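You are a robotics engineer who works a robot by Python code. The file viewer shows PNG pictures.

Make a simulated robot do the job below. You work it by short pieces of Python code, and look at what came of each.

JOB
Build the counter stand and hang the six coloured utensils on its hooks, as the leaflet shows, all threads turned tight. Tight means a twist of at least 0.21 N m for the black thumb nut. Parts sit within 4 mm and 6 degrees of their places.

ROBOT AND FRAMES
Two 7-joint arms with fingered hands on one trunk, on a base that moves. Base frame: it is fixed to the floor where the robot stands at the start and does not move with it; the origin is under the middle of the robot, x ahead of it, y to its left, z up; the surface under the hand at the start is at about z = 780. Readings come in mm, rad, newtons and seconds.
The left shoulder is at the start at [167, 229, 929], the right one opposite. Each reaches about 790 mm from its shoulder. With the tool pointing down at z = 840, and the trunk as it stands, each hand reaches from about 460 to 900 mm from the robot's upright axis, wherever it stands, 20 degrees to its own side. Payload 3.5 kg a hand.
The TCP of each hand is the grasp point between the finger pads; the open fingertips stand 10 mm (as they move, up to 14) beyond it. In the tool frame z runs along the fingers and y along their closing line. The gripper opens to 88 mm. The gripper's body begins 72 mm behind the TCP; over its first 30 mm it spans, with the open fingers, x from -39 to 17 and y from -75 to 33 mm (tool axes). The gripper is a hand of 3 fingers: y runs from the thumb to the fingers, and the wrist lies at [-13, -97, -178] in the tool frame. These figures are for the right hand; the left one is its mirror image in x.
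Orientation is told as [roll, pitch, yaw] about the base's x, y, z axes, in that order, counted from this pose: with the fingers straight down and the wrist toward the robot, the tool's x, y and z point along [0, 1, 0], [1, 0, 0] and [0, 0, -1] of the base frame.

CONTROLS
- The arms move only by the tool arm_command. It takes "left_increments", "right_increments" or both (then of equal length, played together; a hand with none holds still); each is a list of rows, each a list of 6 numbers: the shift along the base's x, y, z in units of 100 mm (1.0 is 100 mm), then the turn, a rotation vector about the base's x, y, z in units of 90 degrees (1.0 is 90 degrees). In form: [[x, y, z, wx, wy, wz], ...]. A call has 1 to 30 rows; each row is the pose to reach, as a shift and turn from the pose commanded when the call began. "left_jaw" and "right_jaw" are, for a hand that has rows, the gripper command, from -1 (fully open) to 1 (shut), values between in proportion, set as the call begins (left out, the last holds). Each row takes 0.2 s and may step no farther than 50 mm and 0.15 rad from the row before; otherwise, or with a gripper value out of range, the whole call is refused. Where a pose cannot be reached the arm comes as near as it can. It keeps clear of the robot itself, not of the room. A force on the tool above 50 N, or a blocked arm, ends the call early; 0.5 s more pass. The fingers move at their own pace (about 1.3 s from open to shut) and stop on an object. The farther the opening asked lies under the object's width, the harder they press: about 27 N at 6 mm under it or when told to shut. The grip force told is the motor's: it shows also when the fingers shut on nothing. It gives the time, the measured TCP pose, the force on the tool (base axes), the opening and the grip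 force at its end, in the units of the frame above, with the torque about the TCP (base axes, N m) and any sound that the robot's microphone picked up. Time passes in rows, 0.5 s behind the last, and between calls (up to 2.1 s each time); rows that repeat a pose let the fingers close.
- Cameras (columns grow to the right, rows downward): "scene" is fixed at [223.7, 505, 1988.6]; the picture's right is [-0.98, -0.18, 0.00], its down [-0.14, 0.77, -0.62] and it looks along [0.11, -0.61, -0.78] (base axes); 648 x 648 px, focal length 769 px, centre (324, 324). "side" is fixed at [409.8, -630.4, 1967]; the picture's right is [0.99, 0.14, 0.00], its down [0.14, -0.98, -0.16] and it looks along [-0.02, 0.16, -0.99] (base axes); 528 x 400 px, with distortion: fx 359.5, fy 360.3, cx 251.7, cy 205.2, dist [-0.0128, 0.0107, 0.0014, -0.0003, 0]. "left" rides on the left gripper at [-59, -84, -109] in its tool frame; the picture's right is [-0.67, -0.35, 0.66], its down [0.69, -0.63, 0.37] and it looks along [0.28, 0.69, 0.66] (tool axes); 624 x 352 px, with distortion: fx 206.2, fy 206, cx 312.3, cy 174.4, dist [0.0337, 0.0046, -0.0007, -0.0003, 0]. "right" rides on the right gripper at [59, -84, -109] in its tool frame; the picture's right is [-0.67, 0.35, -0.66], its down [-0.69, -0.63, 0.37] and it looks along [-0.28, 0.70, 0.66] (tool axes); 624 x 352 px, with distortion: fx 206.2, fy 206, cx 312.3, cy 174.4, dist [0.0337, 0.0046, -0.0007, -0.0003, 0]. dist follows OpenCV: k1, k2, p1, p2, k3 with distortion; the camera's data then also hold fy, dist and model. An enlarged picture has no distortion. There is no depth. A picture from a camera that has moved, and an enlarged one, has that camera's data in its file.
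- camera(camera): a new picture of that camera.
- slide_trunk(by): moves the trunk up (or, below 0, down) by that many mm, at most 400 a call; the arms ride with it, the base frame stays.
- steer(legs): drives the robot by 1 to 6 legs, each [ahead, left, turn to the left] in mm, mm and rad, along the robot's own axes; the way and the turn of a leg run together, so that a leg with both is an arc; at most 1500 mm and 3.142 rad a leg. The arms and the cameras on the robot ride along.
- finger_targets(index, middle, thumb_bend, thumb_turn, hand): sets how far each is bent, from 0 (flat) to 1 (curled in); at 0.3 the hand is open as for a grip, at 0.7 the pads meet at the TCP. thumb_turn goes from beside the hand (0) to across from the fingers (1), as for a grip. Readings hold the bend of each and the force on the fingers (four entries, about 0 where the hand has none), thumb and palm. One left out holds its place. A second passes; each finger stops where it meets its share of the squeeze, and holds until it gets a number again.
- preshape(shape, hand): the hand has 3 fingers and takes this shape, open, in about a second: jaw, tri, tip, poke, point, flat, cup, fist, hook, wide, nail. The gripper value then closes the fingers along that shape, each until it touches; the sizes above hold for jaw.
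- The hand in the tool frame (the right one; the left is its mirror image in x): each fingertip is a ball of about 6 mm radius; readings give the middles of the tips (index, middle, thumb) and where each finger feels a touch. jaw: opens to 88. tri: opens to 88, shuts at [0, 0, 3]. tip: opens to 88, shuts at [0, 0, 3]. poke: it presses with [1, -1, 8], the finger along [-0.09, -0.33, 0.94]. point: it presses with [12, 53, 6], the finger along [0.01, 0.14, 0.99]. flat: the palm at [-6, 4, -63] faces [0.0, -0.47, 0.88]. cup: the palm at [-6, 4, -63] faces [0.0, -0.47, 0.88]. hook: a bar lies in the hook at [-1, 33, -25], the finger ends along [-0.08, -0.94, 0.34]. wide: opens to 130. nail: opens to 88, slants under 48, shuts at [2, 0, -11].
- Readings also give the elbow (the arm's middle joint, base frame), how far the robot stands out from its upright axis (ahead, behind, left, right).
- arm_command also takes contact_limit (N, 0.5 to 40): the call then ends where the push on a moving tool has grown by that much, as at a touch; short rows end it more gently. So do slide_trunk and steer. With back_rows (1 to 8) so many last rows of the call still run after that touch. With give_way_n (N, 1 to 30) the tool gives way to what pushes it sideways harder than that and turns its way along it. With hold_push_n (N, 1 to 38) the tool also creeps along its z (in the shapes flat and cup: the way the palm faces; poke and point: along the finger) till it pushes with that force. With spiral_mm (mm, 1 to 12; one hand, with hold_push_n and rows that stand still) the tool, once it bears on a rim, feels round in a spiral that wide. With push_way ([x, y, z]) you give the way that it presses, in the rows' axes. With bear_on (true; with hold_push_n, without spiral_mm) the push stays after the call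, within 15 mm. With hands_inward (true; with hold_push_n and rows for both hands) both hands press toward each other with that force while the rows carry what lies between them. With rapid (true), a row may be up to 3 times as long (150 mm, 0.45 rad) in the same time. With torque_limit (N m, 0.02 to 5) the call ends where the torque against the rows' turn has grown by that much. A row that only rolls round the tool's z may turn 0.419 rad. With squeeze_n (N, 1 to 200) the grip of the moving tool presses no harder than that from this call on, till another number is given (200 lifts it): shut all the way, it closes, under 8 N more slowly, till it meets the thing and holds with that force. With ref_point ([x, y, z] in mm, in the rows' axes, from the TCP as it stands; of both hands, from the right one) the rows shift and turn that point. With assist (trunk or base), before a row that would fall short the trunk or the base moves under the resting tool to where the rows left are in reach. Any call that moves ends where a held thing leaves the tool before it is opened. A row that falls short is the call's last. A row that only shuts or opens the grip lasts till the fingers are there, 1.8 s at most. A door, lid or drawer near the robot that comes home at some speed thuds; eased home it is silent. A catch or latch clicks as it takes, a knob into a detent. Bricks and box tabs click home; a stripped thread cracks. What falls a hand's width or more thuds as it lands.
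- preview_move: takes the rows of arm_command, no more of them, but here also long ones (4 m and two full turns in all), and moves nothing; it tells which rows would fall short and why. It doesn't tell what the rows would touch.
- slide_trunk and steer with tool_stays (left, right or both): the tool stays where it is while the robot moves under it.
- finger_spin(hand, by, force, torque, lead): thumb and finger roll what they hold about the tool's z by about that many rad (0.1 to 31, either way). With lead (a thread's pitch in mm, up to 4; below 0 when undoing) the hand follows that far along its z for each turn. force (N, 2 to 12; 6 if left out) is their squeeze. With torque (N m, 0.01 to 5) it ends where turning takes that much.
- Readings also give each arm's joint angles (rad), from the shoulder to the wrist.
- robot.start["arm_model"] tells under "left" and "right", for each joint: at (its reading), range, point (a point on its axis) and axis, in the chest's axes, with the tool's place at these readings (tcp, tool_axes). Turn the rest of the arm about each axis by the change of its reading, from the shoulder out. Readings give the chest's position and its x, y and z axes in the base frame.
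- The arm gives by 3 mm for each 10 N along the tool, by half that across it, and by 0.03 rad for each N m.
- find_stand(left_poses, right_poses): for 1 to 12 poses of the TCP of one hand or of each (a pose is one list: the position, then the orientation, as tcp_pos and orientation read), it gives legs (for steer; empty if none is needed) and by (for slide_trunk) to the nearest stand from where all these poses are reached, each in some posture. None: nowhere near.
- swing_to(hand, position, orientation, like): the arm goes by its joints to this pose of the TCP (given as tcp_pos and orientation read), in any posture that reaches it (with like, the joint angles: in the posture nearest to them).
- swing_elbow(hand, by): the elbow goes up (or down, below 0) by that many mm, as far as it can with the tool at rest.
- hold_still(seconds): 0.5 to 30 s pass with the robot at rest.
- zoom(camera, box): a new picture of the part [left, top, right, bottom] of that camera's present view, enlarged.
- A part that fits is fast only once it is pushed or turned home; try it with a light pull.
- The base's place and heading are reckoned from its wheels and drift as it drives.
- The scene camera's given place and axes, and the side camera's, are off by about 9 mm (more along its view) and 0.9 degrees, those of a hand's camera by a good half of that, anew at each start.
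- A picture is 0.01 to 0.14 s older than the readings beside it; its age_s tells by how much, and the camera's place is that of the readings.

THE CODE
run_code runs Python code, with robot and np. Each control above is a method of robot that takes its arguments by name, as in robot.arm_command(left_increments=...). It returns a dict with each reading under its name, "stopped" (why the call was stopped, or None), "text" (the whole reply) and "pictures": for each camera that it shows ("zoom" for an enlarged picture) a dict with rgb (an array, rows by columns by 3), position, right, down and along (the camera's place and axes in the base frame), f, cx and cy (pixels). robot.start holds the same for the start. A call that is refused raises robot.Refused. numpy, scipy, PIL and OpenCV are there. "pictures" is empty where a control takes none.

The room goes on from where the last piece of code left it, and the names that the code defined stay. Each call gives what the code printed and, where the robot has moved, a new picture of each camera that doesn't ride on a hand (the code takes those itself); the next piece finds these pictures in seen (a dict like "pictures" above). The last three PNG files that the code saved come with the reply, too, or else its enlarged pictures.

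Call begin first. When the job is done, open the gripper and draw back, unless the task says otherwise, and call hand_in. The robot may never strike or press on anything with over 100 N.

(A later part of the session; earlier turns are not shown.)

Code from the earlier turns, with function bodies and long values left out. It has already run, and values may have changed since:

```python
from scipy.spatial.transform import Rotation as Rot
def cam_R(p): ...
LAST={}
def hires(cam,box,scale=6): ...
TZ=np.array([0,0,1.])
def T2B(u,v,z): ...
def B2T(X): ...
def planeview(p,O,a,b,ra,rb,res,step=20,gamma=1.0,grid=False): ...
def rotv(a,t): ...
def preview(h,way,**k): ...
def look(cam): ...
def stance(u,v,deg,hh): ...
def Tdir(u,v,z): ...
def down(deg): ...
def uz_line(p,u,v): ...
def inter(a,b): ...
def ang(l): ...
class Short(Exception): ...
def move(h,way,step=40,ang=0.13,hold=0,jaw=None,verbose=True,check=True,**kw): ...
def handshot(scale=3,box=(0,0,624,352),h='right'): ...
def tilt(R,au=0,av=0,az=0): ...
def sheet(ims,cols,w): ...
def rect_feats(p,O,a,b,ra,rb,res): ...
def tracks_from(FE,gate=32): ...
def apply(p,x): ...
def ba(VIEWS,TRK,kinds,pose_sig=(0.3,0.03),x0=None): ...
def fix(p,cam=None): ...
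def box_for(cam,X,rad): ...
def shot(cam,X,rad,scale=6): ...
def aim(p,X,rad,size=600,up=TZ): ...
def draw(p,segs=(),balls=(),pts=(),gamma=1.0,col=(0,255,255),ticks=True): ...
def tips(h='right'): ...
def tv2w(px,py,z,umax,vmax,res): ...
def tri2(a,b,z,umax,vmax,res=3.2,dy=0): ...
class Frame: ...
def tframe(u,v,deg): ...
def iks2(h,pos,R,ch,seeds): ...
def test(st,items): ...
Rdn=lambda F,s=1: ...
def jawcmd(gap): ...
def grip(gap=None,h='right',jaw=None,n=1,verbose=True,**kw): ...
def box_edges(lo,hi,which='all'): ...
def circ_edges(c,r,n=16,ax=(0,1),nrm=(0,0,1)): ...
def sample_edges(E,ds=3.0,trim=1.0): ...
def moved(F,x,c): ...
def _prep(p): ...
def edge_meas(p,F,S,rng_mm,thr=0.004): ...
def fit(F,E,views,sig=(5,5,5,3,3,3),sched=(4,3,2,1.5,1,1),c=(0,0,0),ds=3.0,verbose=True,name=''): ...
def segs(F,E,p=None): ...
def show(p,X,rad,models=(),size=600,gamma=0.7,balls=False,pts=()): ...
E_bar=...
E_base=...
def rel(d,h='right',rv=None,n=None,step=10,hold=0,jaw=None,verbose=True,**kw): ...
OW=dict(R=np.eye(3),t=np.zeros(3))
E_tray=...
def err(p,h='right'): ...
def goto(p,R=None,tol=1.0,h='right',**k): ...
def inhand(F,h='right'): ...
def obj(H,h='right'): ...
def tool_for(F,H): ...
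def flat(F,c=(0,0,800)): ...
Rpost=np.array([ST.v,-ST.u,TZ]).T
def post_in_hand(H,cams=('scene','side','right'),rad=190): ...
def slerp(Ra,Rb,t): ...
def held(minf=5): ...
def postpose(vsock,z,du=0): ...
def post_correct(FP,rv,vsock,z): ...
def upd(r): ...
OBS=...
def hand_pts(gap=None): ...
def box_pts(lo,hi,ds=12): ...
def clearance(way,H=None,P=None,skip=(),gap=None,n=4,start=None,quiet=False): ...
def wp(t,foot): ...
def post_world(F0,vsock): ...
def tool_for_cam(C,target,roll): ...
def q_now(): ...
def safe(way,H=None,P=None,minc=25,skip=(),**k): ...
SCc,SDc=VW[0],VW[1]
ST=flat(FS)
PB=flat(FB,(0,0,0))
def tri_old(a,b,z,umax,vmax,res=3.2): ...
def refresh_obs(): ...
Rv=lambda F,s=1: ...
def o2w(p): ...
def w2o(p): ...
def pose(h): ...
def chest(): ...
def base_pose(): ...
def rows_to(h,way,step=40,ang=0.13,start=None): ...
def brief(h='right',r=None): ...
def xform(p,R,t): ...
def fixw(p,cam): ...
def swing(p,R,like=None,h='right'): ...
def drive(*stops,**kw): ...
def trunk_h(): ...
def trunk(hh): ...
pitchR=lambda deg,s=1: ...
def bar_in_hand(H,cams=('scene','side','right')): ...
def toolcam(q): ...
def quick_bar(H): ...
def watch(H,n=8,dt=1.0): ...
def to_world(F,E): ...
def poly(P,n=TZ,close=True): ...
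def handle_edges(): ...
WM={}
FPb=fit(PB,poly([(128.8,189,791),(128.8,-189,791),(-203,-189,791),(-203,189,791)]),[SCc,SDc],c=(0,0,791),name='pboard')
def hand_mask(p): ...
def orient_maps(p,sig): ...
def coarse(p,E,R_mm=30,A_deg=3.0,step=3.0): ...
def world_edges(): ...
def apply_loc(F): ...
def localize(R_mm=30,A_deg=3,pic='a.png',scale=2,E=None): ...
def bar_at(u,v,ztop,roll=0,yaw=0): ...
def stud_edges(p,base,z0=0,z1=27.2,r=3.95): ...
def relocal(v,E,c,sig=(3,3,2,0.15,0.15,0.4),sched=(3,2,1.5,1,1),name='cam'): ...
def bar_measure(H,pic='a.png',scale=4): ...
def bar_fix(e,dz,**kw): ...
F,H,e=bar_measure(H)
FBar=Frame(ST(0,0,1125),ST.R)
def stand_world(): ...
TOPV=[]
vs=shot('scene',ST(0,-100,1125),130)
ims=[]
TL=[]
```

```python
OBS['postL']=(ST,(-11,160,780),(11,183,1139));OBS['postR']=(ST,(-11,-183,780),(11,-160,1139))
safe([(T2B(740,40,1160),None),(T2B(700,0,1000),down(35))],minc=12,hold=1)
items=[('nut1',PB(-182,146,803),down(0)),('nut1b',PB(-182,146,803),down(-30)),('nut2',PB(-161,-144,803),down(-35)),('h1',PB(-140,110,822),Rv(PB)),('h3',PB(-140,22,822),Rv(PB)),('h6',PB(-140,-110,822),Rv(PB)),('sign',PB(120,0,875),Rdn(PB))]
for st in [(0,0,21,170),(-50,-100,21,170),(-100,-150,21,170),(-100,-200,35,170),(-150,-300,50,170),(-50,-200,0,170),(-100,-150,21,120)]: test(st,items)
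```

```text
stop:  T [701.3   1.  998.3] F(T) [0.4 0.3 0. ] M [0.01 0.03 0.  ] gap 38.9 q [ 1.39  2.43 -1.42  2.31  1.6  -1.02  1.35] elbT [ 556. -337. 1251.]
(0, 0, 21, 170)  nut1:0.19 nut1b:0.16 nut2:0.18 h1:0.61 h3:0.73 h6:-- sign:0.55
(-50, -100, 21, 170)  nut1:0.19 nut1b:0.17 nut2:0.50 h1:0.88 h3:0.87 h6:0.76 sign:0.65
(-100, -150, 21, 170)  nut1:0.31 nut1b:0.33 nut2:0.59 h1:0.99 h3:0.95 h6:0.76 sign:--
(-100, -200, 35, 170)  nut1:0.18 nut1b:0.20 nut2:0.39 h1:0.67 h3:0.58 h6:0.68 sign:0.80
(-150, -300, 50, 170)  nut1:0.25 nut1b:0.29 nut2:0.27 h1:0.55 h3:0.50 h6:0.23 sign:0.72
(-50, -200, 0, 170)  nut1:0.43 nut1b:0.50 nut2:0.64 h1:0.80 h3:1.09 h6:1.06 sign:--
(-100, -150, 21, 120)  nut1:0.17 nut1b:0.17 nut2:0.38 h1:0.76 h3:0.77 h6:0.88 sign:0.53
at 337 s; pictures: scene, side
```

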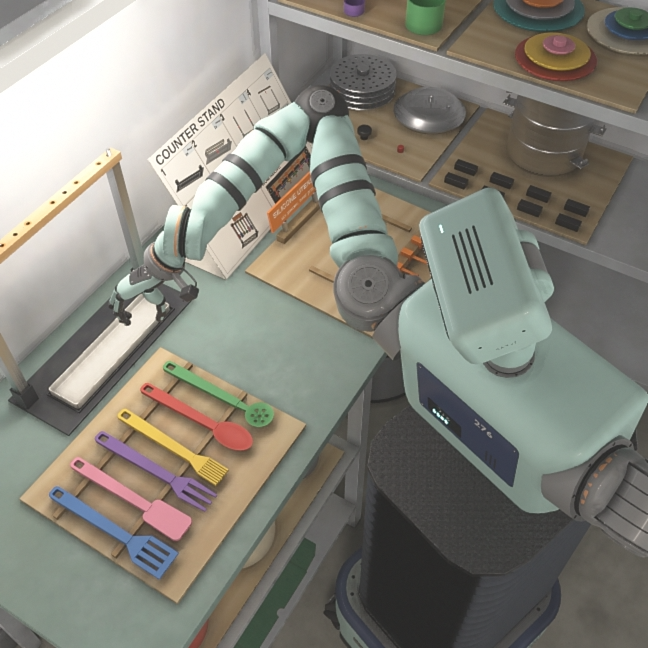

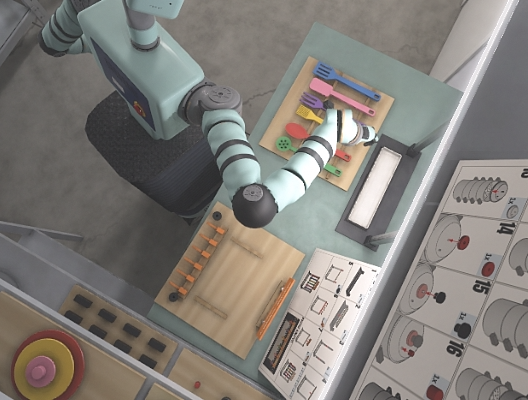

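```python
def drive_check(stops,H=None,P=None):
    u,v,d=base_pose();B0=tframe(u,v,d);p,R=pose('right');hp=hand_pts();pts=p+hp[:,:3]@R.T;rad=hp[:,3]
    el=o2w(LAST['right_elbow']);wr=pts[15];ex=[el+(wr-el)*t for t in(0,.33,.66)]+[o2w(LAST['left_elbow']),pose('left')[0]]
    pts=np.r_[pts,ex];rad=np.r_[rad,[65,55,55,65,150]]
    if H is not None: Q=p+(H.O+P@H.R.T)@R.T;pts=np.r_[pts,Q];rad=np.r_[rad,np.zeros(len(Q))]
    L=B0.inv(pts);corners=np.array([[a*215,b*200,100] for a in(1,-1) for b in(1,-1)]+[[230,0,100],[-256,0,100],[0,-212,100]]);best={};seq=[]
    for (u2,v2,d2) in stops:
        u2=u if u2 is None else u2;v2=v if v2 is None else v2;d2=d if d2 is None else d2
        seq+=[(u+(u2-u)*t,v+(v2-v)*t,d) for t in np.linspace(0,1,20)]+[(u2,v2,d+(d2-d)*t) for t in np.linspace(0,1,30)];u,v,d=u2,v2,d2
    for s in seq:
        B=tframe(*s);X=B.O+L@B.R.T;Cc=B2T(B.O+corners@B.R.T)
        best['base/table']=min(best.get('base/table',1e9),392-Cc[:,0].max());best['base/rack']=min(best.get('base/rack',1e9),Cc[:,1].min()+745)
        for k,(F,lo,hi) in OBS.items():
            Lx=F.inv(X);q=np.maximum(np.array(lo)-Lx,Lx-np.array(hi));dd=(np.linalg.norm(np.maximum(q,0),axis=1)+np.minimum(q.max(1),0)-rad).min();best[k]=min(best.get(k,1e9),dd)
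    s=sorted(best.items(),key=lambda kv:kv[1]);print('drive clearance',[(k,round(float(x))) for k,x in s[:4]]);return s
def sdrive(*stops,H=None,P=None,minc=35,minbase=15):
    s=drive_check(stops,H,P)
    for k,x in s:
        if x<(minbase if k=='base/table' else minc): raise Short('drive clearance '+k)
    return drive(*stops)
sdrive((-100,-150,30))
upd(robot.preshape(shape='tip',hand='right'));grip(42,n=4)
F=localize(R_mm=36,A_deg=3.5)
```

```text
drive clearance [('base/table', 26), ('rack', 94), ('top', 156), ('hooks', 166)]
drive None [-100.8 -145.    29.2] [382.0, 244.0, 461.0, 559.0]
gap 41.5 grip 0.1 tips [[0.7, 27.7, 2.7], [-8.2, -2.5, -39.3], [0.1, -27.6, 2.0]] ff [0.0, 0.0, 0.0, 0.0, 0.0, 0.0] F [0.8, 0.4, -0.2] None
localize: peak 2.5, inliers 850/1218, dz -0.6, sd [0.09 0.06 0.02] hand moved by [ 9.6 11.   0. ] turn 1.35 base [ -97.8 -146.9   30.6]
at 343 s; pictures: scene, side, a.png
```

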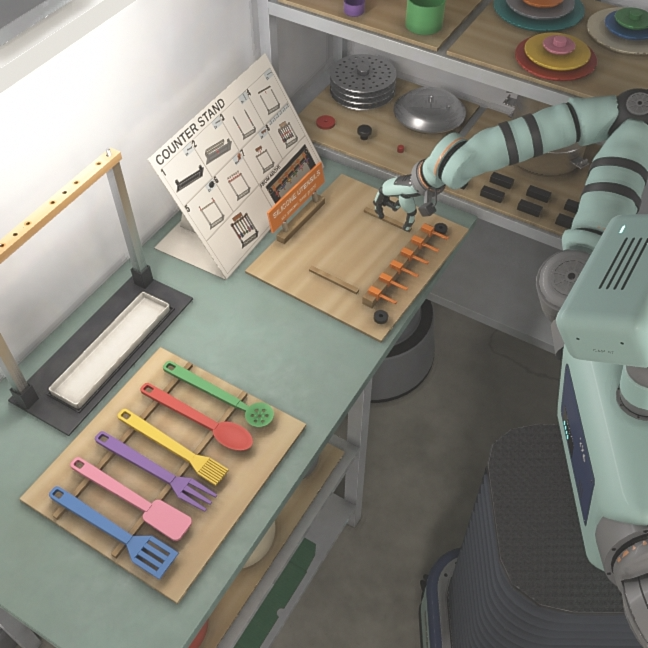

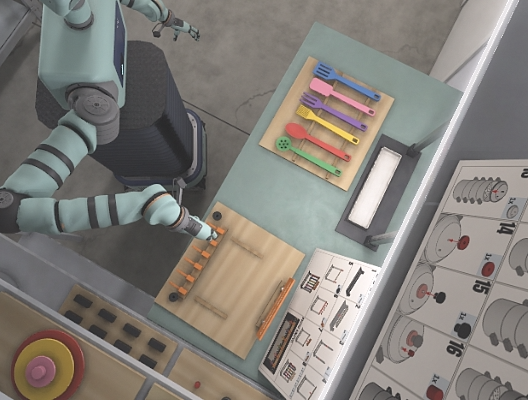

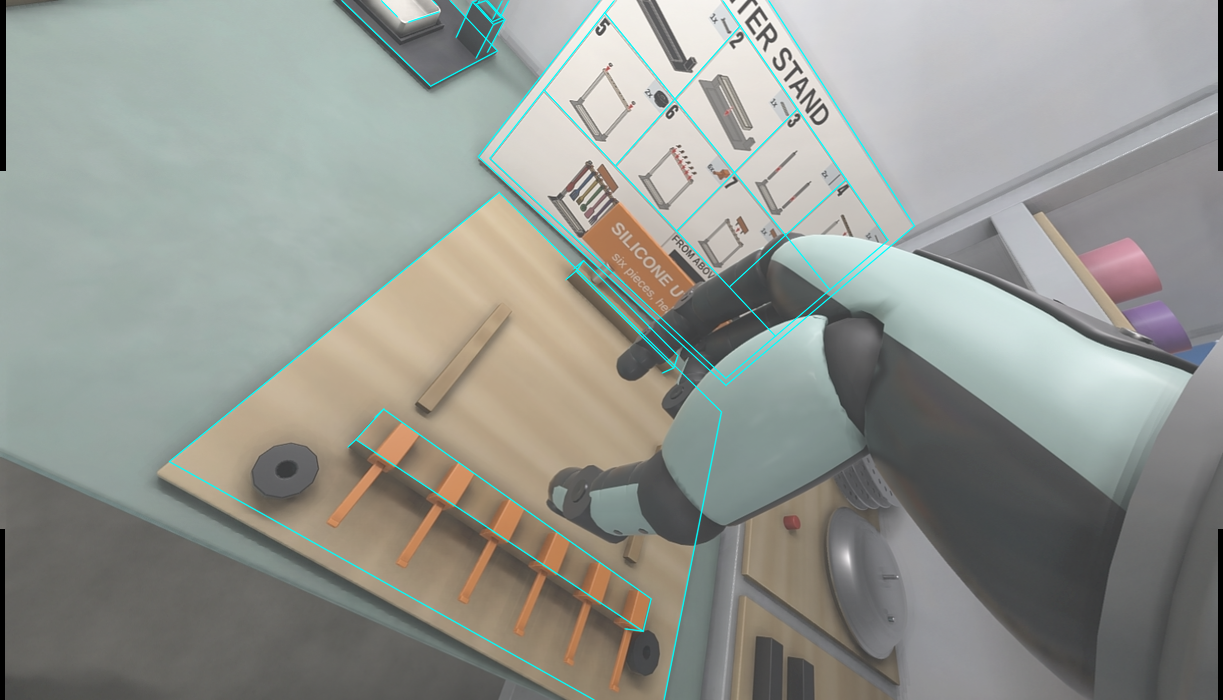

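```python
WM['pboard']=to_world(FPb,poly([(128.8,189,791),(128.8,-189,791),(-209.3,-189,791),(-209.3,189,791)]))
_drive=drive
def drive(*stops,**kw):
    d0=base_pose()[2];r=_drive(*stops,**kw);u,v,d=base_pose();c=T2B(u,v,0);Rz=rotv(TZ,np.radians(-0.031*(d-d0)))
    OW['R'],OW['t']=Rz@OW['R'],Rz@(OW['t']-c)+c;return r
safe([(PB(-182,146,870),Rdn(PB))],hold=2)
vh=hand_mask(fixw(handshot(5,(60,60,420,352)),'right'));vl=relocal(vh,world_edges(),PB(-160,120,810),sig=(3,3,2,.2,.2,.4))
vsc=shot('scene',PB(-160,100,810),80);vsd=shot('side',PB(-160,100,810),80)
sheet([planeview(vl,PB(-181.5,146,806.3),PB.v,PB.u,(20,-20),(20,-20),15,step=5,gamma=0.5),planeview(SDc,PB(-181.5,146,806.3),PB.v,PB.u,(20,-20),(20,-20),15,step=5,gamma=0.5),planeview(SDc,PB(-160.5,-143.7,806.3),PB.v,PB.u,(20,-20),(20,-20),15,step=5,gamma=0.5),
  show(vl,PB(-181.5,146,800),25,gamma=0.5),planeview(vl,PB(0,117.3,0),PB.u,TZ,(-120,-205),(845,790),7,step=5),planeview(SCc,PB(0,117.3,0),PB.u,TZ,(-120,-205),(845,790),7,step=5)],3,600).save('a.png')
```

```text
stop:  T [ 431.4 -356.5  869.2] F(T) [-0.   0.4  0.4] M [0.02 0.01 0.02] gap 41.5 q [ 1.25  2.08 -1.66  2.45  0.89 -1.04  2.04] elbT [ 226. -565. 1219.]
cam fit x [-0.45  0.26  0.71 -0.02  0.07 -0.07] sd [0.15 0.14 0.4  0.08 0.05 0.04] inliers 411 / 497 [497]
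at 345 s; pictures: scene, side, a.png
```

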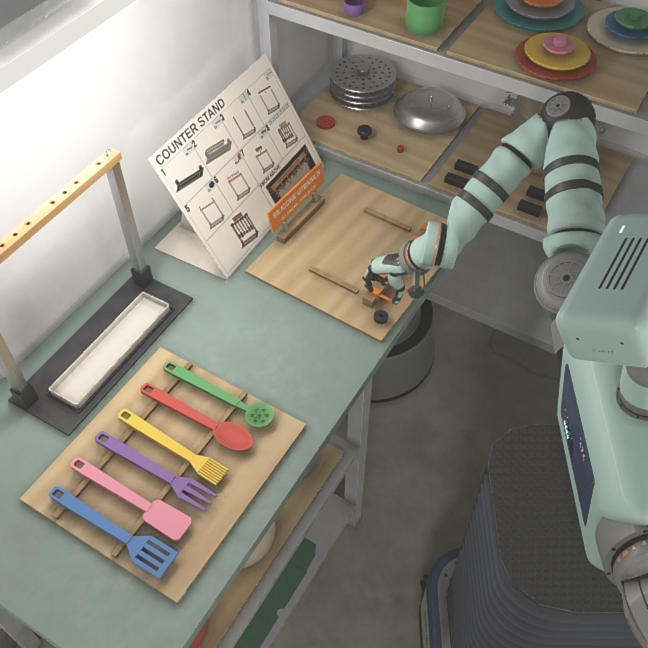

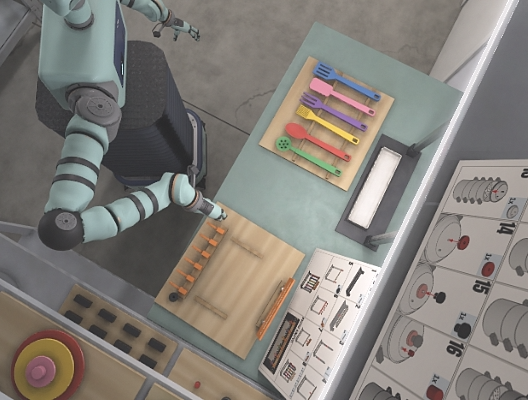

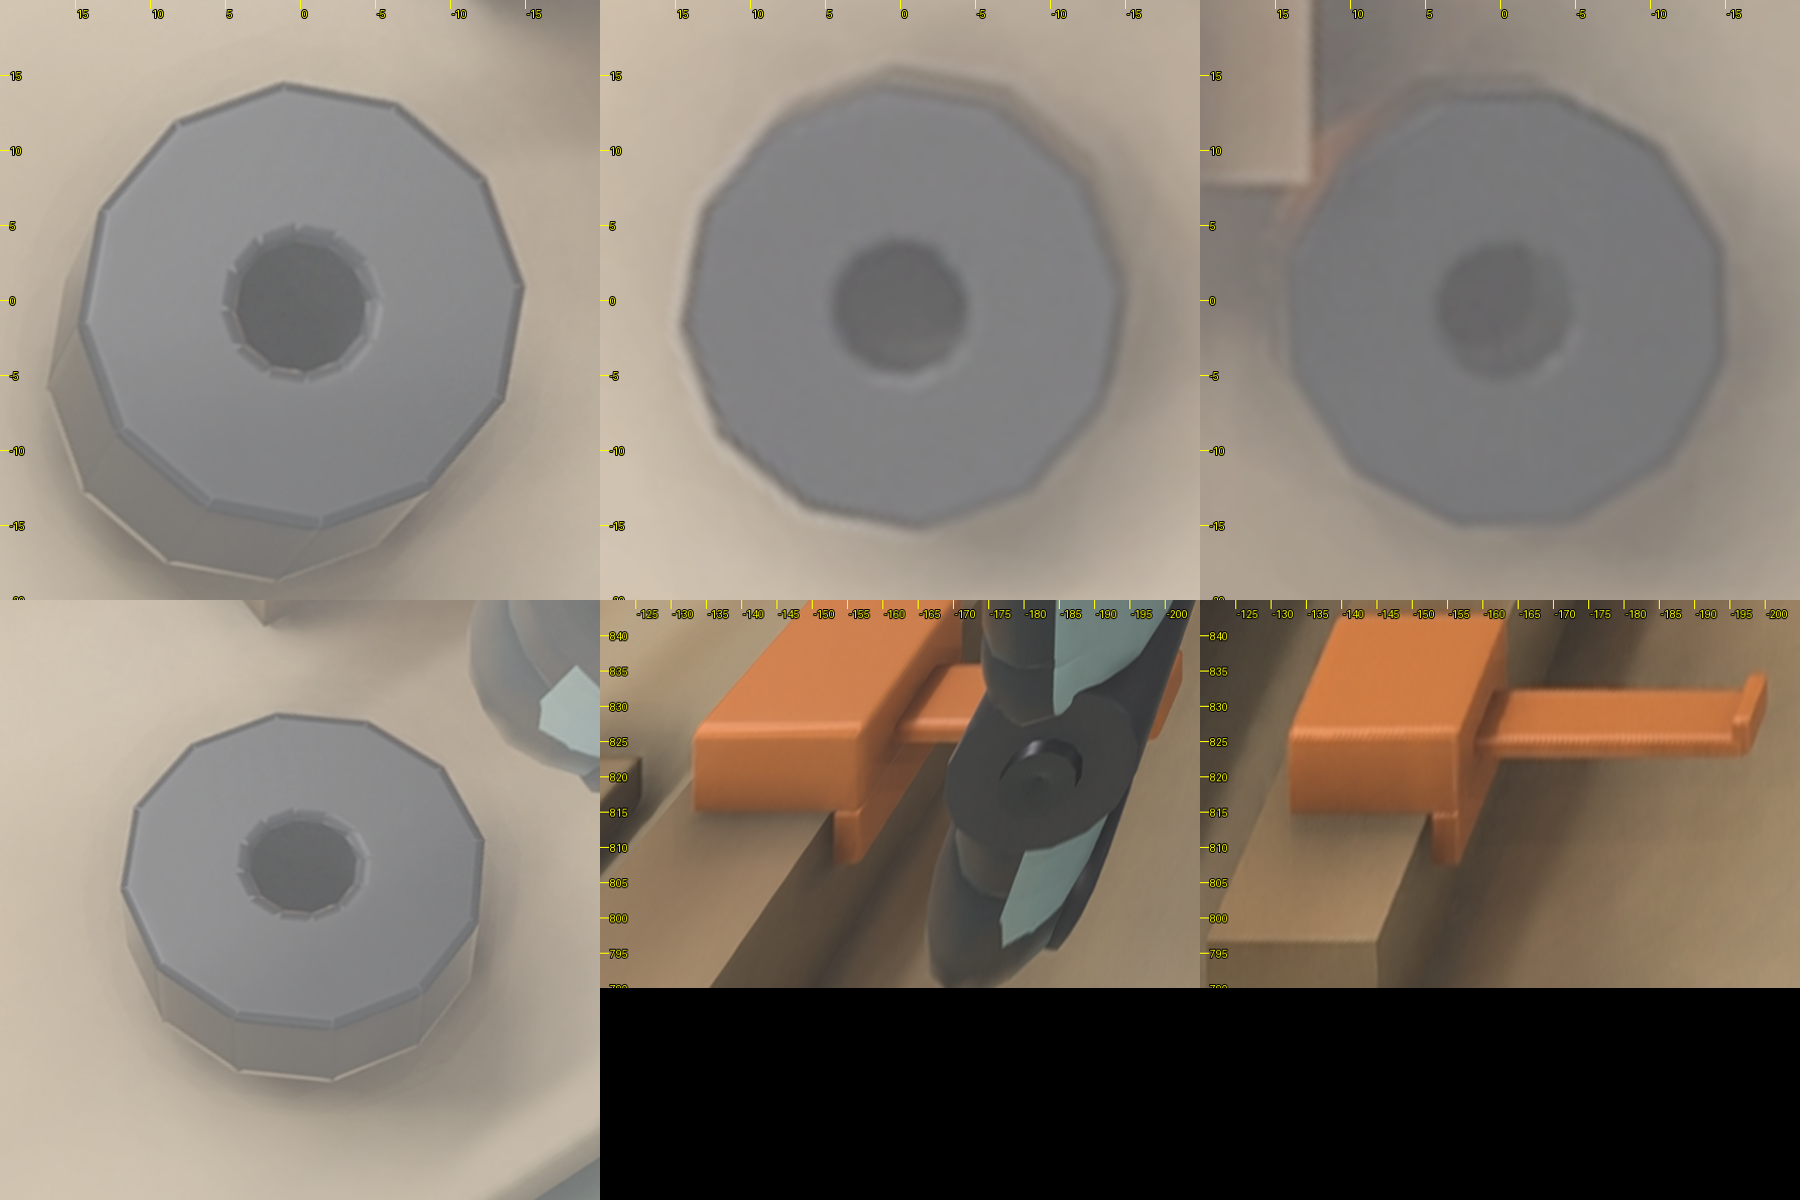

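```python
def nut_edges(r=14.8,hh=10):
    E=[];a=np.radians(np.arange(13)*30+15);V=np.c_[r*np.cos(a),r*np.sin(a),0*a]
    for i in range(12):
        n=(V[i]+V[i+1]);n/=np.linalg.norm(n)
        E+=[(V[i]-TZ*0.4,V[i+1]-TZ*0.4,TZ,TZ),(V[i]-TZ*hh,V[i+1]-TZ*hh,n,n)]
    return E+circ_edges((0,0,-0.9),4.3,12)
E_nut=nut_edges()
FN1=fit(Frame(PB(-181.8,146,806.3),rotv(TZ,np.radians(-10.7))@PB.R),E_nut,[vl,vsc,SDc],sig=(1,1,1,.3,.3,3),sched=(1.5,1,1,0.7),ds=1.5,name='nut1')
FN2=fit(Frame(PB(-161.1,-144,806.3),rotv(TZ,np.radians(-32))@PB.R),E_nut,[SCc,SDc],sig=(1,1,1,.3,.3,3),sched=(1.5,1,1,0.7),ds=1.5,name='nut2')
Hn0=Frame([0,0,2.4-5.0],np.array([[0,1,0],[1,0,0],[0,0,-1.]]).T)
def true_tool(vl):
    """the tool's pose that follows from a relocated hand picture"""
    t=toolcam(dict(rgb=None));R=cam_R(vl)@cam_R(t).T;return vl['position']-R@t['position'],R
def approach(pg,Rg,up,E=None,box=(60,60,420,352),scale=4,n=2,tol=0.7,axis=TZ):
    """hover 'up' above the pose, by the hand camera's own fix"""
    goto(pg+axis*up,Rg,tol=3)
    for it in range(n+1):
        vh=hand_mask(fixw(handshot(scale,box),'right'));vl=relocal(vh,E or world_edges(),pg,sig=(3,3,3,.2,.2,.4),name=None)
        pt,Rt=true_tool(vl);d=pg+axis*up-pt;rv=Rot.from_matrix(Rg@Rt.T).as_rotvec(degrees=True)
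        print('  approach err T',B2T(-d).round(2),'rot',B2T(-rv).round(2),vl['loc'].n,vl['loc'].ntot,vl['loc'].sd[:3].round(2))
        if np.linalg.norm(d-axis*(d@axis))<tol or it==n: return d,vl
        rel(d,rv=rv if np.abs(rv).max()>0.5 else None,n=1,hold=1,verbose=False)
FN1=Frame(FN1.O,flat(FN1,(0,0,0)).R);pg,Rg=tool_for(FN1,Hn0)
grip(40,n=2)
clearance([(pg+TZ*25,Rg),(pg,Rg)],skip=('nut1','board'))
d,vl=approach(pg,Rg,22,E=world_edges()+to_world(FN1,E_nut))
rel(d-TZ*22,step=5,contact_limit=2.5)
grip(jaw=1,n=8,squeeze_n=6)
rel(TZ*25,step=5,hold=2)
def quick(H,E,box=(230,130,400,260),sig=(2,2,2,5,5,5),sched=(3,2,1.5,1,0.7),ds=1.5):
    z=toolcam(hires('right',list(box),6));Hh=fit(H,E,[z],sig=sig,sched=sched,ds=ds,verbose=False);return Hh,z
H,z=quick(Hn0,E_nut);print(H.O,Rot.from_matrix(H.R@Hn0.R.T).as_rotvec(degrees=True),H.n,H.ntot)
p,R=pose('right');vsc=shot('scene',p,40)
q=aim(z,H.O,30,600,up=-TZ)
sheet([draw(q,segs=segs(H,E_nut,q),gamma=0.5),show(vsc,p,35,[(obj(H),E_nut)],gamma=0.5)],2,600).save('a.png')
```

```text
nut1 fit x [-0.1  -0.04  0.69 -0.01  0.    0.25] sd [0.12 0.12 0.22 0.29 0.29 1.75] inliers 216 / 234 [74, 84, 76]
nut2 fit x [ 0.11 -0.04  0.54 -0.01 -0.    0.34] sd [0.16 0.17 0.27 0.29 0.29 2.  ] inliers 153 / 164 [84, 80]
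gap 40.8 grip 0.1 tips [[0.6, 25.9, 3.5], [-8.2, -2.5, -39.3], [-0.1, -26.9, 1.7]] ff [0.0, 0.0, 0.0, 0.1, 0.1, 0.1] F [0.3, -0.6, -0.1] None
clearance [('hooks', (-7.2, 'hand4', np.float64(1.5))), ('table', (12.1, 'hand0', np.float64(2.0))), ('utensils', (215.0, 'hand16', np.float64(2.0))), ('sign', (229.4, 'hand5', np.float64(0.11)))]
goto err T [-0.7 -0.2  0.7] rot [-0.23 -0.33 -0.11] F [0.5, 0.3, -0.5] q [ 1.19  1.91 -1.72  2.4   0.83 -1.25  2.42] None
  approach err T [-0.15  1.33  0.72] rot [ 0.04 -0.31 -0.03] 311 412 [0.16 0.18 0.5 ]
  approach err T [-0.04 -1.16 -0.19] rot [ 0.03 -0.36  0.04] 329 419 [0.16 0.17 0.47]
  approach err T [ 0.18 -0.04 -0.83] rot [-0.04 -0.25  0.02] 314 412 [0.16 0.17 0.48]
stop:  T [ 431.8 -356.7  802.9] F(T) [-0.6  0.5 -0.4] M [-0.03 -0.   -0.03] gap 40.8 q [ 1.14  1.85 -1.74  2.37  0.75 -1.24  2.48] elbT [ 281. -545. 1184.]
gap 23.0 grip 5.2 tips [[0.1, 16.4, 3.5], [-7.6, -1.3, -48.0], [0.8, -20.0, 2.4]] ff [5.1, 0.0, 0.0, 0.0, 5.0, 0.0] F [0.4, -1.0, 0.2] None
stop:  T [ 429.7 -355.7  827.6] F(T) [ 0.1 -0.6 -0.1] M [-0.01  0.02 -0.01] gap 22.9 q [ 1.18  1.92 -1.7   2.41  0.83 -1.25  2.41] elbT [ 263. -554. 1195.]
[ 0.44 -1.03 -2.02] [ 1.9   0.85 -0.02] 75 80
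at 354 s; pictures: scene, side, a.png
```

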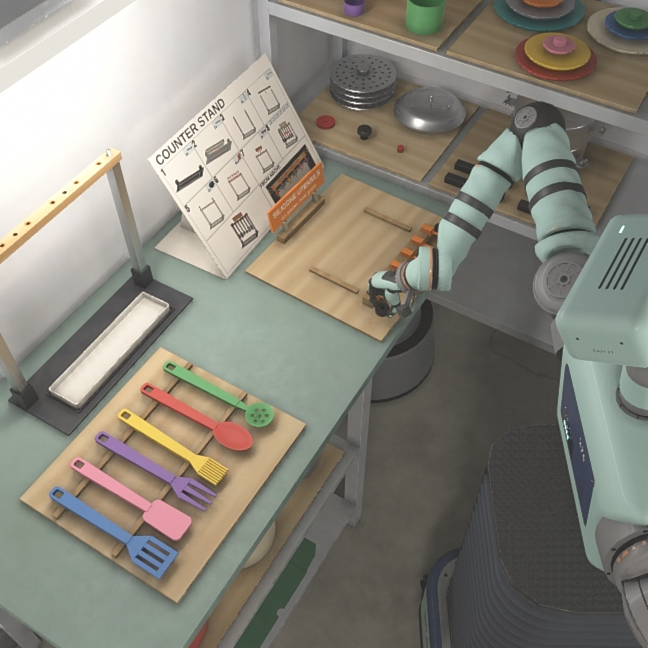

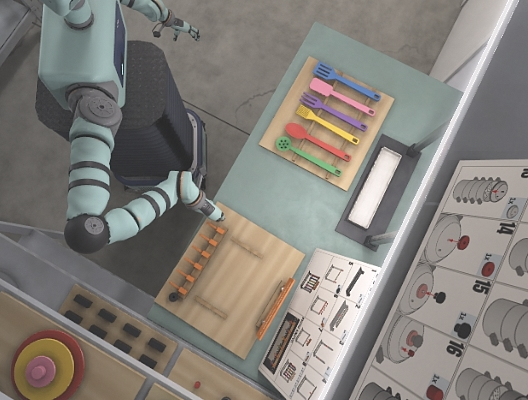

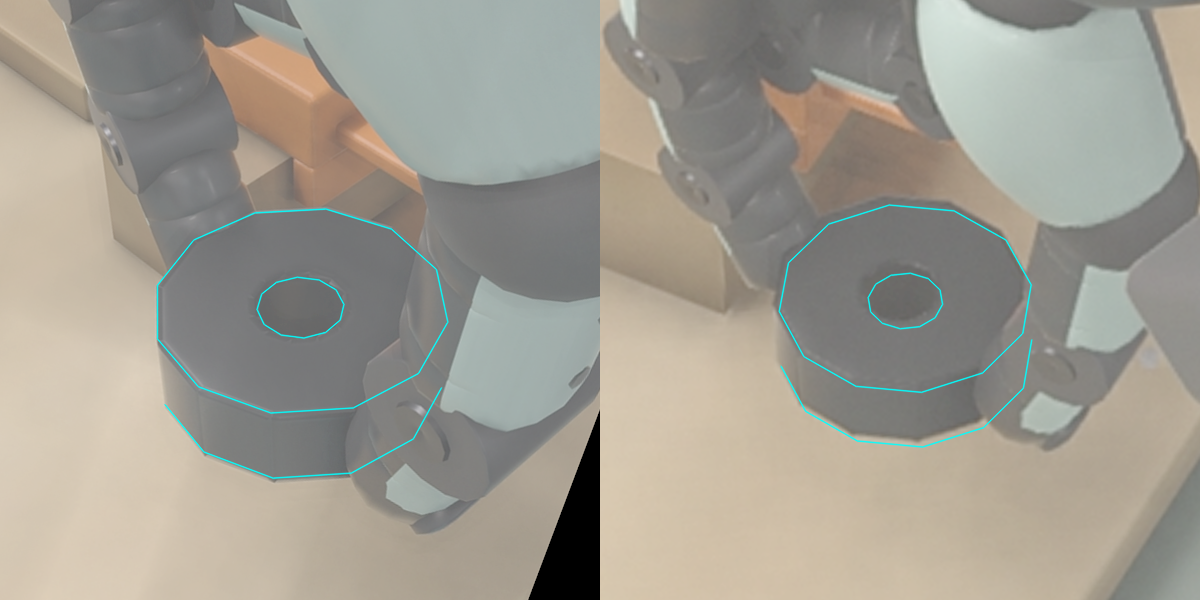

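```python
OBS.pop('nut1')
def carry_pose(z=1000,yaw=-36,r=600,ang=-57):
    u,v,d=base_pose();a=np.radians(d+ang);return T2B(u+r*np.cos(a),v+r*np.sin(a),z),down(d+yaw)
def to_stand(v0,deg=80,u0=135,H=None,P=None):
    sdrive((None,None,deg),(u0-70,v0,None),H=H,P=P);localize(R_mm=27,A_deg=2.5)
    sdrive((u0,v0,None),H=H,P=P)
p,R=pose('right')
safe([(p+TZ*50,None),carry_pose()],minc=0,hold=1);held(3)
to_stand(-120);held(3)
H,z=quick(H,E_nut);print(H.O,Rot.from_matrix(H.R@Hn0.R.T).as_rotvec(degrees=True),H.n,H.ntot)
```

```text
clearance [('hooks', (-1.9, 'hand1', np.float64(0.0))), ('board', (19.9, 'hand0', np.float64(0.0))), ('table', (36.6, 'hand0', np.float64(0.0))), ('utensils', (226.4, 'hand16', np.float64(0.0)))]
Traceback (most recent call last):
  File "code80", line 9, in <module>
    safe([(p+TZ*50,None),carry_pose()],minc=0,hold=1);held(3)
    ~~~~^^^^^^^^^^^^^^^^^^^^^^^^^^^^^^^^^^^^^^^^^^^^^
  File "code60", line 4, in safe
    if c<minc: clearance(way,H,P,skip=skip);raise Short('clearance %.1f'%c)
                                            ^^^^^^^^^^^^^^^^^^^^^^^^^^^^^^^
Short: clearance -1.9
at 354 s; pictures: none, as the robot has not moved
```

```python
_hp=hand_pts
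def hand_pts(gap=None):
    P=_hp(gap)
    if LAST['right_shape'] in('tip','nail'):
        P[0,0]=0;P[3,0]=2;P[1,:3]=(-8,-2,-43);P[4,:3]=(-12,12,-33);P[5,:3]=(-15,32,-38)
    return P
p,R=pose('right')
safe([(p+TZ*50,None),carry_pose()],minc=0,hold=1);held(3)
to_stand(-120);held(3)
H,z=quick(H,E_nut);print(H.O,Rot.from_matrix(H.R@Hn0.R.T).as_rotvec(degrees=True),H.n,H.ntot)
```

```text
stop:  T [ 440.6 -414.1  999.4] F(T) [-0.1 -0.5 -0.4] M [ 0.02 -0.    0.  ] gap 22.9 q [ 1.47  2.45 -1.45  2.38  1.6  -1.1   1.41] elbT [ 118. -590. 1239.]
   ff [4.9, 0.1, 0.0, 0.0, 4.9, 0.0] [[0.1, 16.4, 3.5], [-7.6, -1.3, -48.0], [0.8, -20.3, 2.3]] 22.9 OK
drive clearance [('rack', 90), ('base/table', 93), ('hooks', 167), ('utensils', 178)]
drive None [  70.7 -121.2   80.6] [368.0, 257.0, 460.0, 557.0]
localize: peak 3.2, inliers 1097/1270, dz 0.1, sd [0.08 0.05 0.03] hand moved by [-1.  -6.8  0. ] turn -0.13 base [  69.2 -126.7   78.9]
drive clearance [('base/table', 19), ('postL', 165), ('top', 168), ('lamp', 179)]
drive None [ 137.8 -120.4   79. ] [367.0, 255.0, 461.0, 556.0]
   ff [4.9, 0.0, 0.1, 0.1, 4.9, 0.0] [[0.1, 16.4, 3.5], [-7.6, -1.3, -48.0], [0.8, -20.3, 2.3]] 22.8 OK
[ 0.65 -1.31 -2.52] [ 1.81 -0.66  0.28] 77 80
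at 361 s; pictures: scene, side, a.png
```

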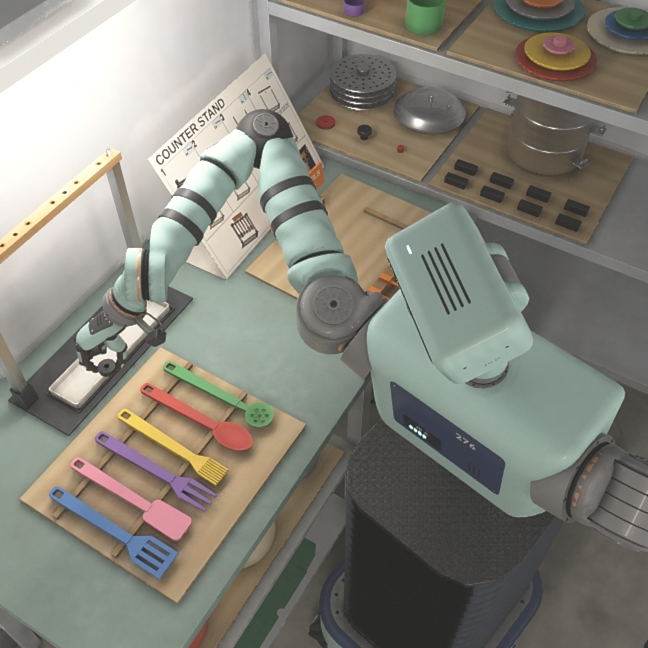

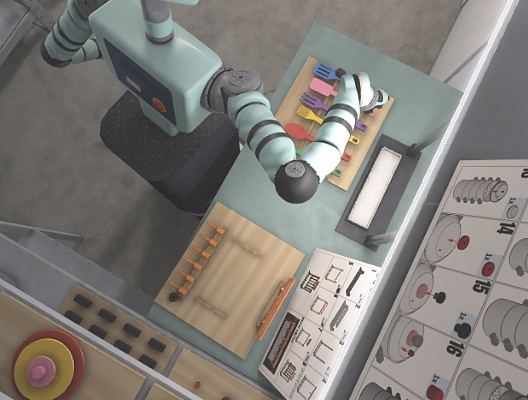

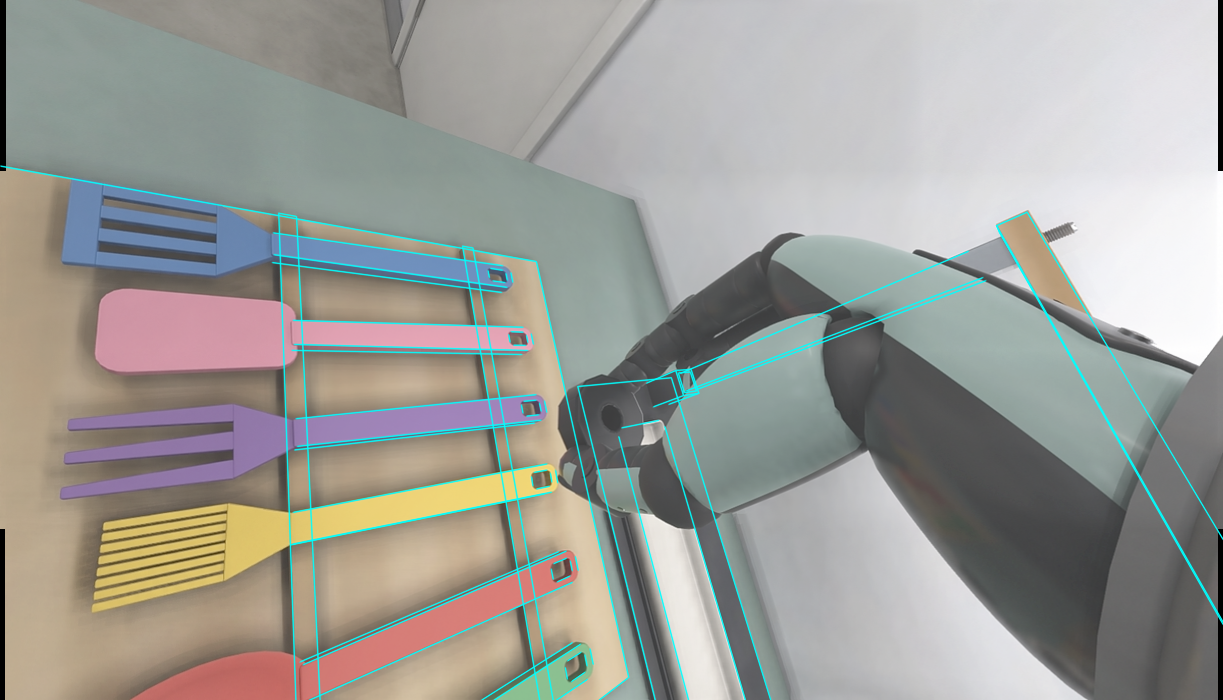

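```python
FBar=Frame(ST(-0.2,0.5,1125.1),ST.R)
P_nut=np.r_[box_pts((-14,-14,-10),(14,14,0),7),box_pts((-8,-8,-15.5),(8,8,-10),8)]
Hc=Frame([0.4,-1.2,-2.4],Hn0.R)
def nut_tool(s,ztop,H=None): return tool_for(Frame(ST(-0.4,s*171.5,ztop),ST.R),H or Hc)
pg,Rg=nut_tool(1,1162.5)
safe([(ST(-130,140,1165),Rg),(pg-ST.u*40+TZ*3,Rg)],Hc,P_nut,minc=10,hold=1,step=30)
localize(R_mm=12,A_deg=1,pic=None)
print(clearance([(pg,Rg),(pg-TZ*22,Rg)],skip=('postL','top')));print(preview('right',[(pg,Rg),(pg-TZ*22,Rg),(None,rotv(TZ,0.7)@Rg),(None,rotv(TZ,-0.7)@Rg)]))
def nut_measure(s,H,pic='a.png',cams=True):
    p,R=pose('right')
    vh=hand_mask(fixw(handshot(5,(110,60,400,352)),'right'))
    Hh=fit(H,E_nut,[toolcam(vh)],sig=(1.5,1.5,1.5,4,4,15),sched=(3,2,1.5,1,0.7),ds=1.5,verbose=False);Fn=obj(Hh);m=vh['occl']
    def occl(pp,X):
        a=X-pp['position'];b=Fn(0,0,-6)-pp['position'];return m(pp,X)|(np.linalg.norm(np.cross(a/np.linalg.norm(a,axis=1)[:,None],b),axis=1)<17)
    vh['occl']=occl
    vl=relocal(vh,world_edges(),ST(0,s*171.5,1130),sig=(3,3,3,.2,.2,.4),sched=(4,3,2,1.5,1,1),name=None)
    pt,Rt=true_tool(vl);Fn=Frame(pt+Rt@Hh.O,Rt@Hh.R);e=ST.inv(Fn(0,0,-15.5))-[-0.4,s*171.5,1138.7];tl=np.degrees(ST.R.T@Fn.R[:,2])[:2]
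    print('t',LAST['time_s'],'hub over stud',e.round(2),'lean',tl.round(1),'tool over stud',(ST.inv(pt)-[-0.4,s*171.5,1138.7]).round(2),'in hand',Hh.O.round(2),Hh.n,'/',Hh.ntot,'cam',vl['loc'].n,'/',vl['loc'].ntot,vl['loc'].sd[:3].round(2))
    if pic:
        W=Frame(np.zeros(3),np.eye(3));X=ST(0,s*171.5,1135);ims=[show(vl,X,40,[(Fn,E_nut),(W,stand_world()+stud_edges(vl,ST(-0.4,s*171.5,1110)))],gamma=0.55),show(vl,X,40,gamma=0.55)]
        if s<0: ims.append(show(shot('scene',X,45),X,40,[(Fn,E_nut)],gamma=0.55))
        sheet(ims,len(ims),600).save(pic)
    return e,Hh,Fn,vl
move('right',[(pg,Rg)],step=10,hold=2)
e,H,Fn,vl=nut_measure(1,H)
```

```text
stop:  T [ 862.8  152.4 1162.8] F(T) [ 0.  -0.4  0.4] M [0.02 0.02 0.  ] gap 22.3 q [ 1.16  1.91 -0.62  1.36  1.94 -2.15  1.84] elbT [ 671. -104. 1219.]
localize: peak 3.4, inliers 985/1283, dz 2.0, sd [0.05 0.08 0.02] hand moved by [-0.8  0.6  0. ] turn 0.08 base [ 137.1 -120.8   79.1]
clearance [('wall', (28.5, 'hand6', np.float64(2.0))), ('lamp', (29.6, 'hand15', np.float64(0.0))), ('postR', (303.9, 'hand14', np.float64(2.0))), ('base', (320.1, 'hand0', np.float64(2.0)))]
28.5
every row is in reach
right fingertips at the last pose, as now bent (base frame): [[910.0, -163.0, 1131.0], [893.0, -151.0, 1184.0], [891.0, -131.0, 1133.0]]
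stop:  T [ 903.7  151.8 1158.2] F(T) [ 0.1  0.  -0.9] M [0.   0.02 0.  ] gap 22.3 q [ 1.2   1.81 -0.59  1.14  1.8  -2.09  1.66] elbT [ 673.  -82. 1208.]
t 366.2 hub over stud [-1.27 -1.28  5.43] lean [1.9 1.2] tool over stud [ 0.82 -1.61 18.57] in hand [ 0.64 -1.59 -2.34] 20 / 23 cam 940 / 1006 [0.1  0.16 0.19]
at 366 s; pictures: scene, side, a.png
```

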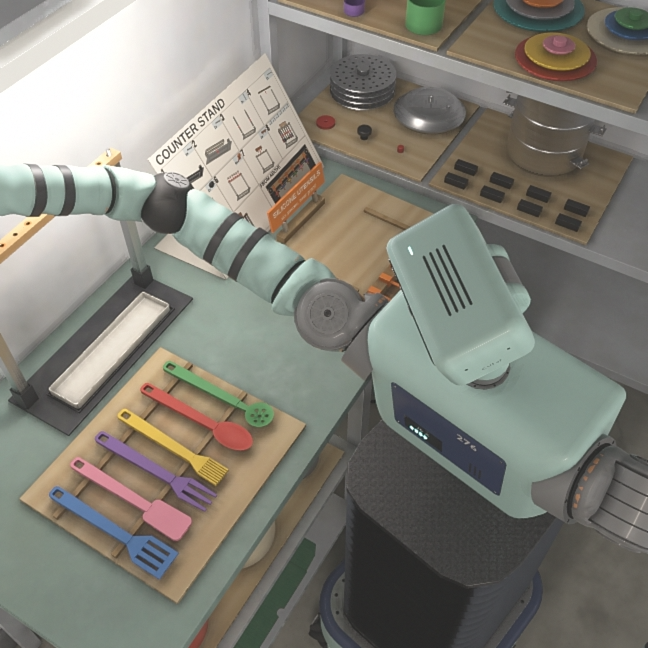

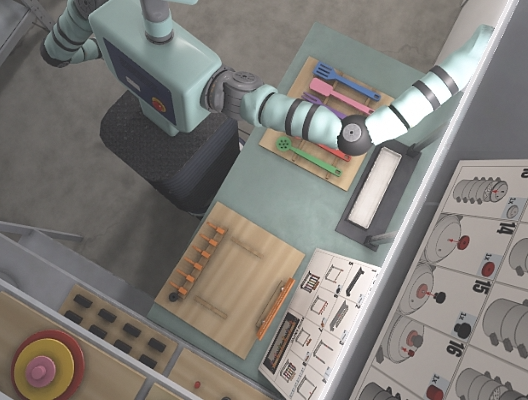

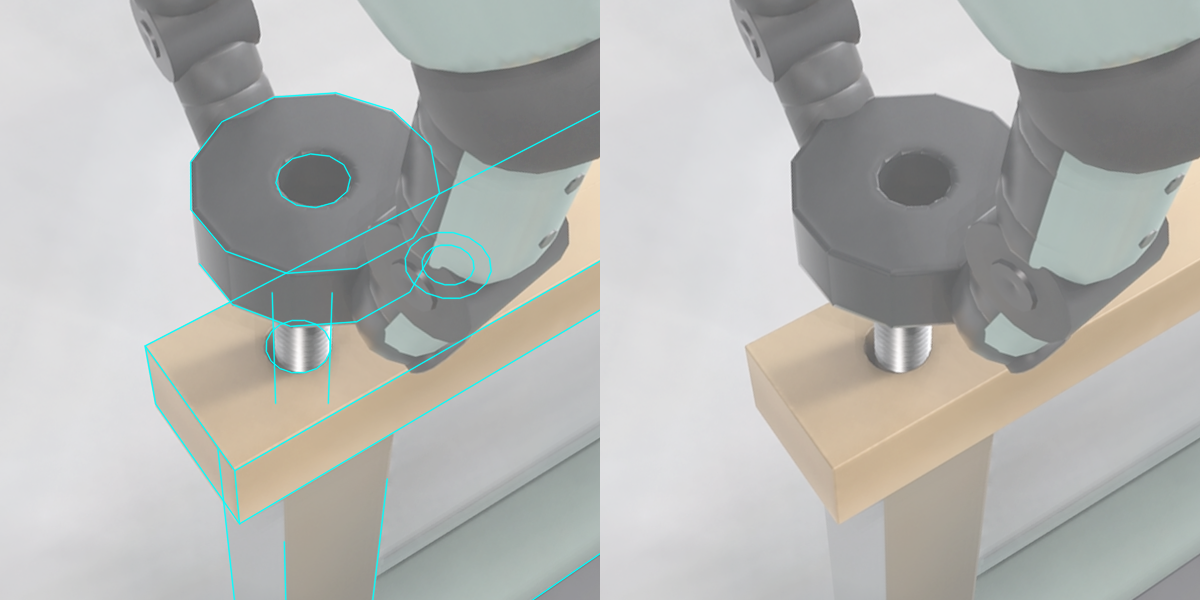

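```python
_toolcam=toolcam
def toolcam(q):
    p=_toolcam(q);p.pop('occl',None);return p
for it in range(3):
    rel(ST.R@np.array([-e[0],-e[1],2.5-e[2]]),n=1,hold=1,verbose=False)
    e,H,Fn,vl=nut_measure(1,H,pic=None)
    if np.linalg.norm(e[:2])<0.7: break
rel(ST.R@np.array([-e[0]*0.5,-e[1]*0.5,-e[2]-7]),step=1,contact_limit=1.5)
e,H,Fn,vl=nut_measure(1,H)
```

```text
t 366.9 hub over stud [-0.01 -0.15  2.53] lean [1.8 0.6] tool over stud [ 2.1  -0.6  15.67] in hand [ 0.61 -1.63 -2.35] 77 / 80 cam 924 / 982 [0.1  0.16 0.19]
stop:  T [ 904.   153.1 1144.5] F(T) [-0.2  0.3 -0.5] M [-0.   -0.02  0.01] gap 22.3 q [ 1.15  1.83 -0.61  1.17  1.81 -2.03  1.66] elbT [ 676.  -87. 1205.]
t 369.0 hub over stud [ 0.04  0.24 -6.68] lean [1.8 0.4] tool over stud [ 2.07 -0.18  6.53] in hand [ 0.53 -1.56 -2.28] 76 / 80 cam 854 / 923 [0.12 0.18 0.22]
at 369 s; pictures: scene, side, a.png
```

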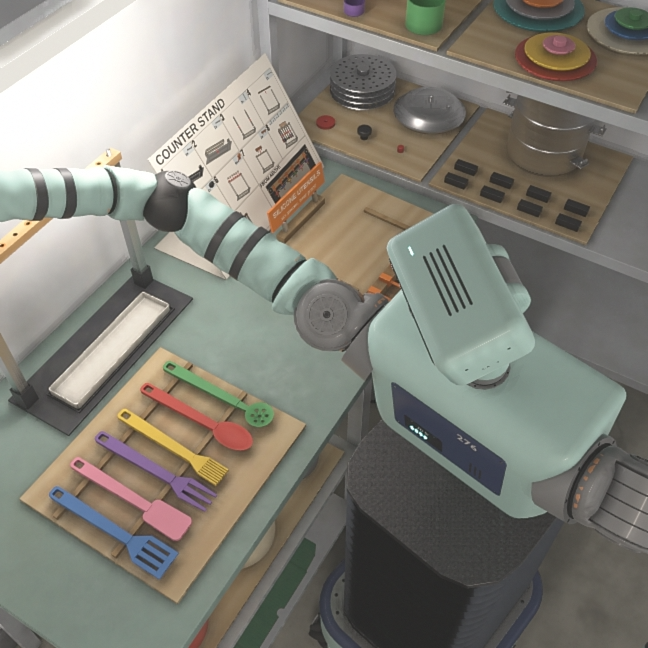

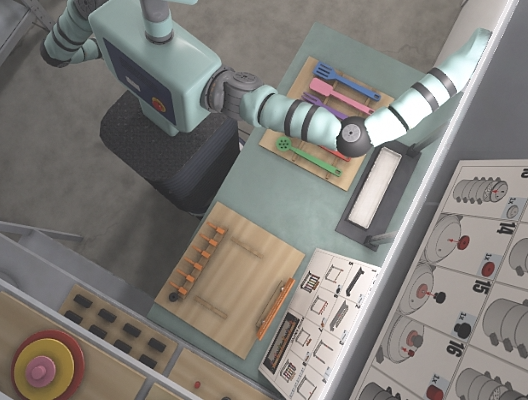

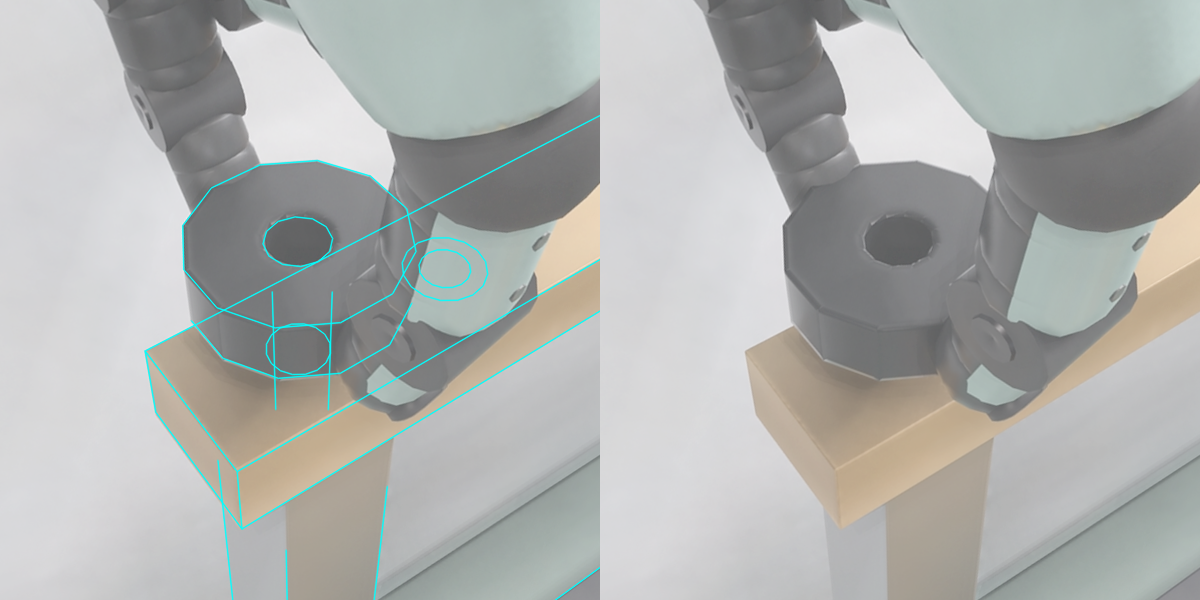

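```python
rel(-TZ*8,step=0.8,contact_limit=1.5)
e,H,Fn,vl=nut_measure(1,H);print(LAST['right_fingertips'],LAST['right_finger forces'])
```

```text
stop: stopped in row 6 (right hand): the force on the tool changed by as muc T [ 904.5  152.6 1143.1] F(T) [-0.6 -0.3  1. ] M [ 0.03 -0.03  0.02] gap 24.0 q [ 1.14  1.83 -0.61  1.17  1.81 -2.02  1.66] elbT [ 671.  -89. 1206.]
t 370.7 hub over stud [-0.13 -0.36 -9.46] lean [1.4 0.4] tool over stud [ 1.76 -0.38  3.19] in hand [ 0.12 -1.52 -2.85] 77 / 80 cam 836 / 900 [0.13 0.18 0.24]
[[0.0, 17.2, 3.0], [-7.4, -0.5, -49.0], [0.0, -20.4, 2.6]] [5.3, 0.1, 0.0, 0.0, 5.4, 0.0]
at 371 s; pictures: scene, side, a.png
```

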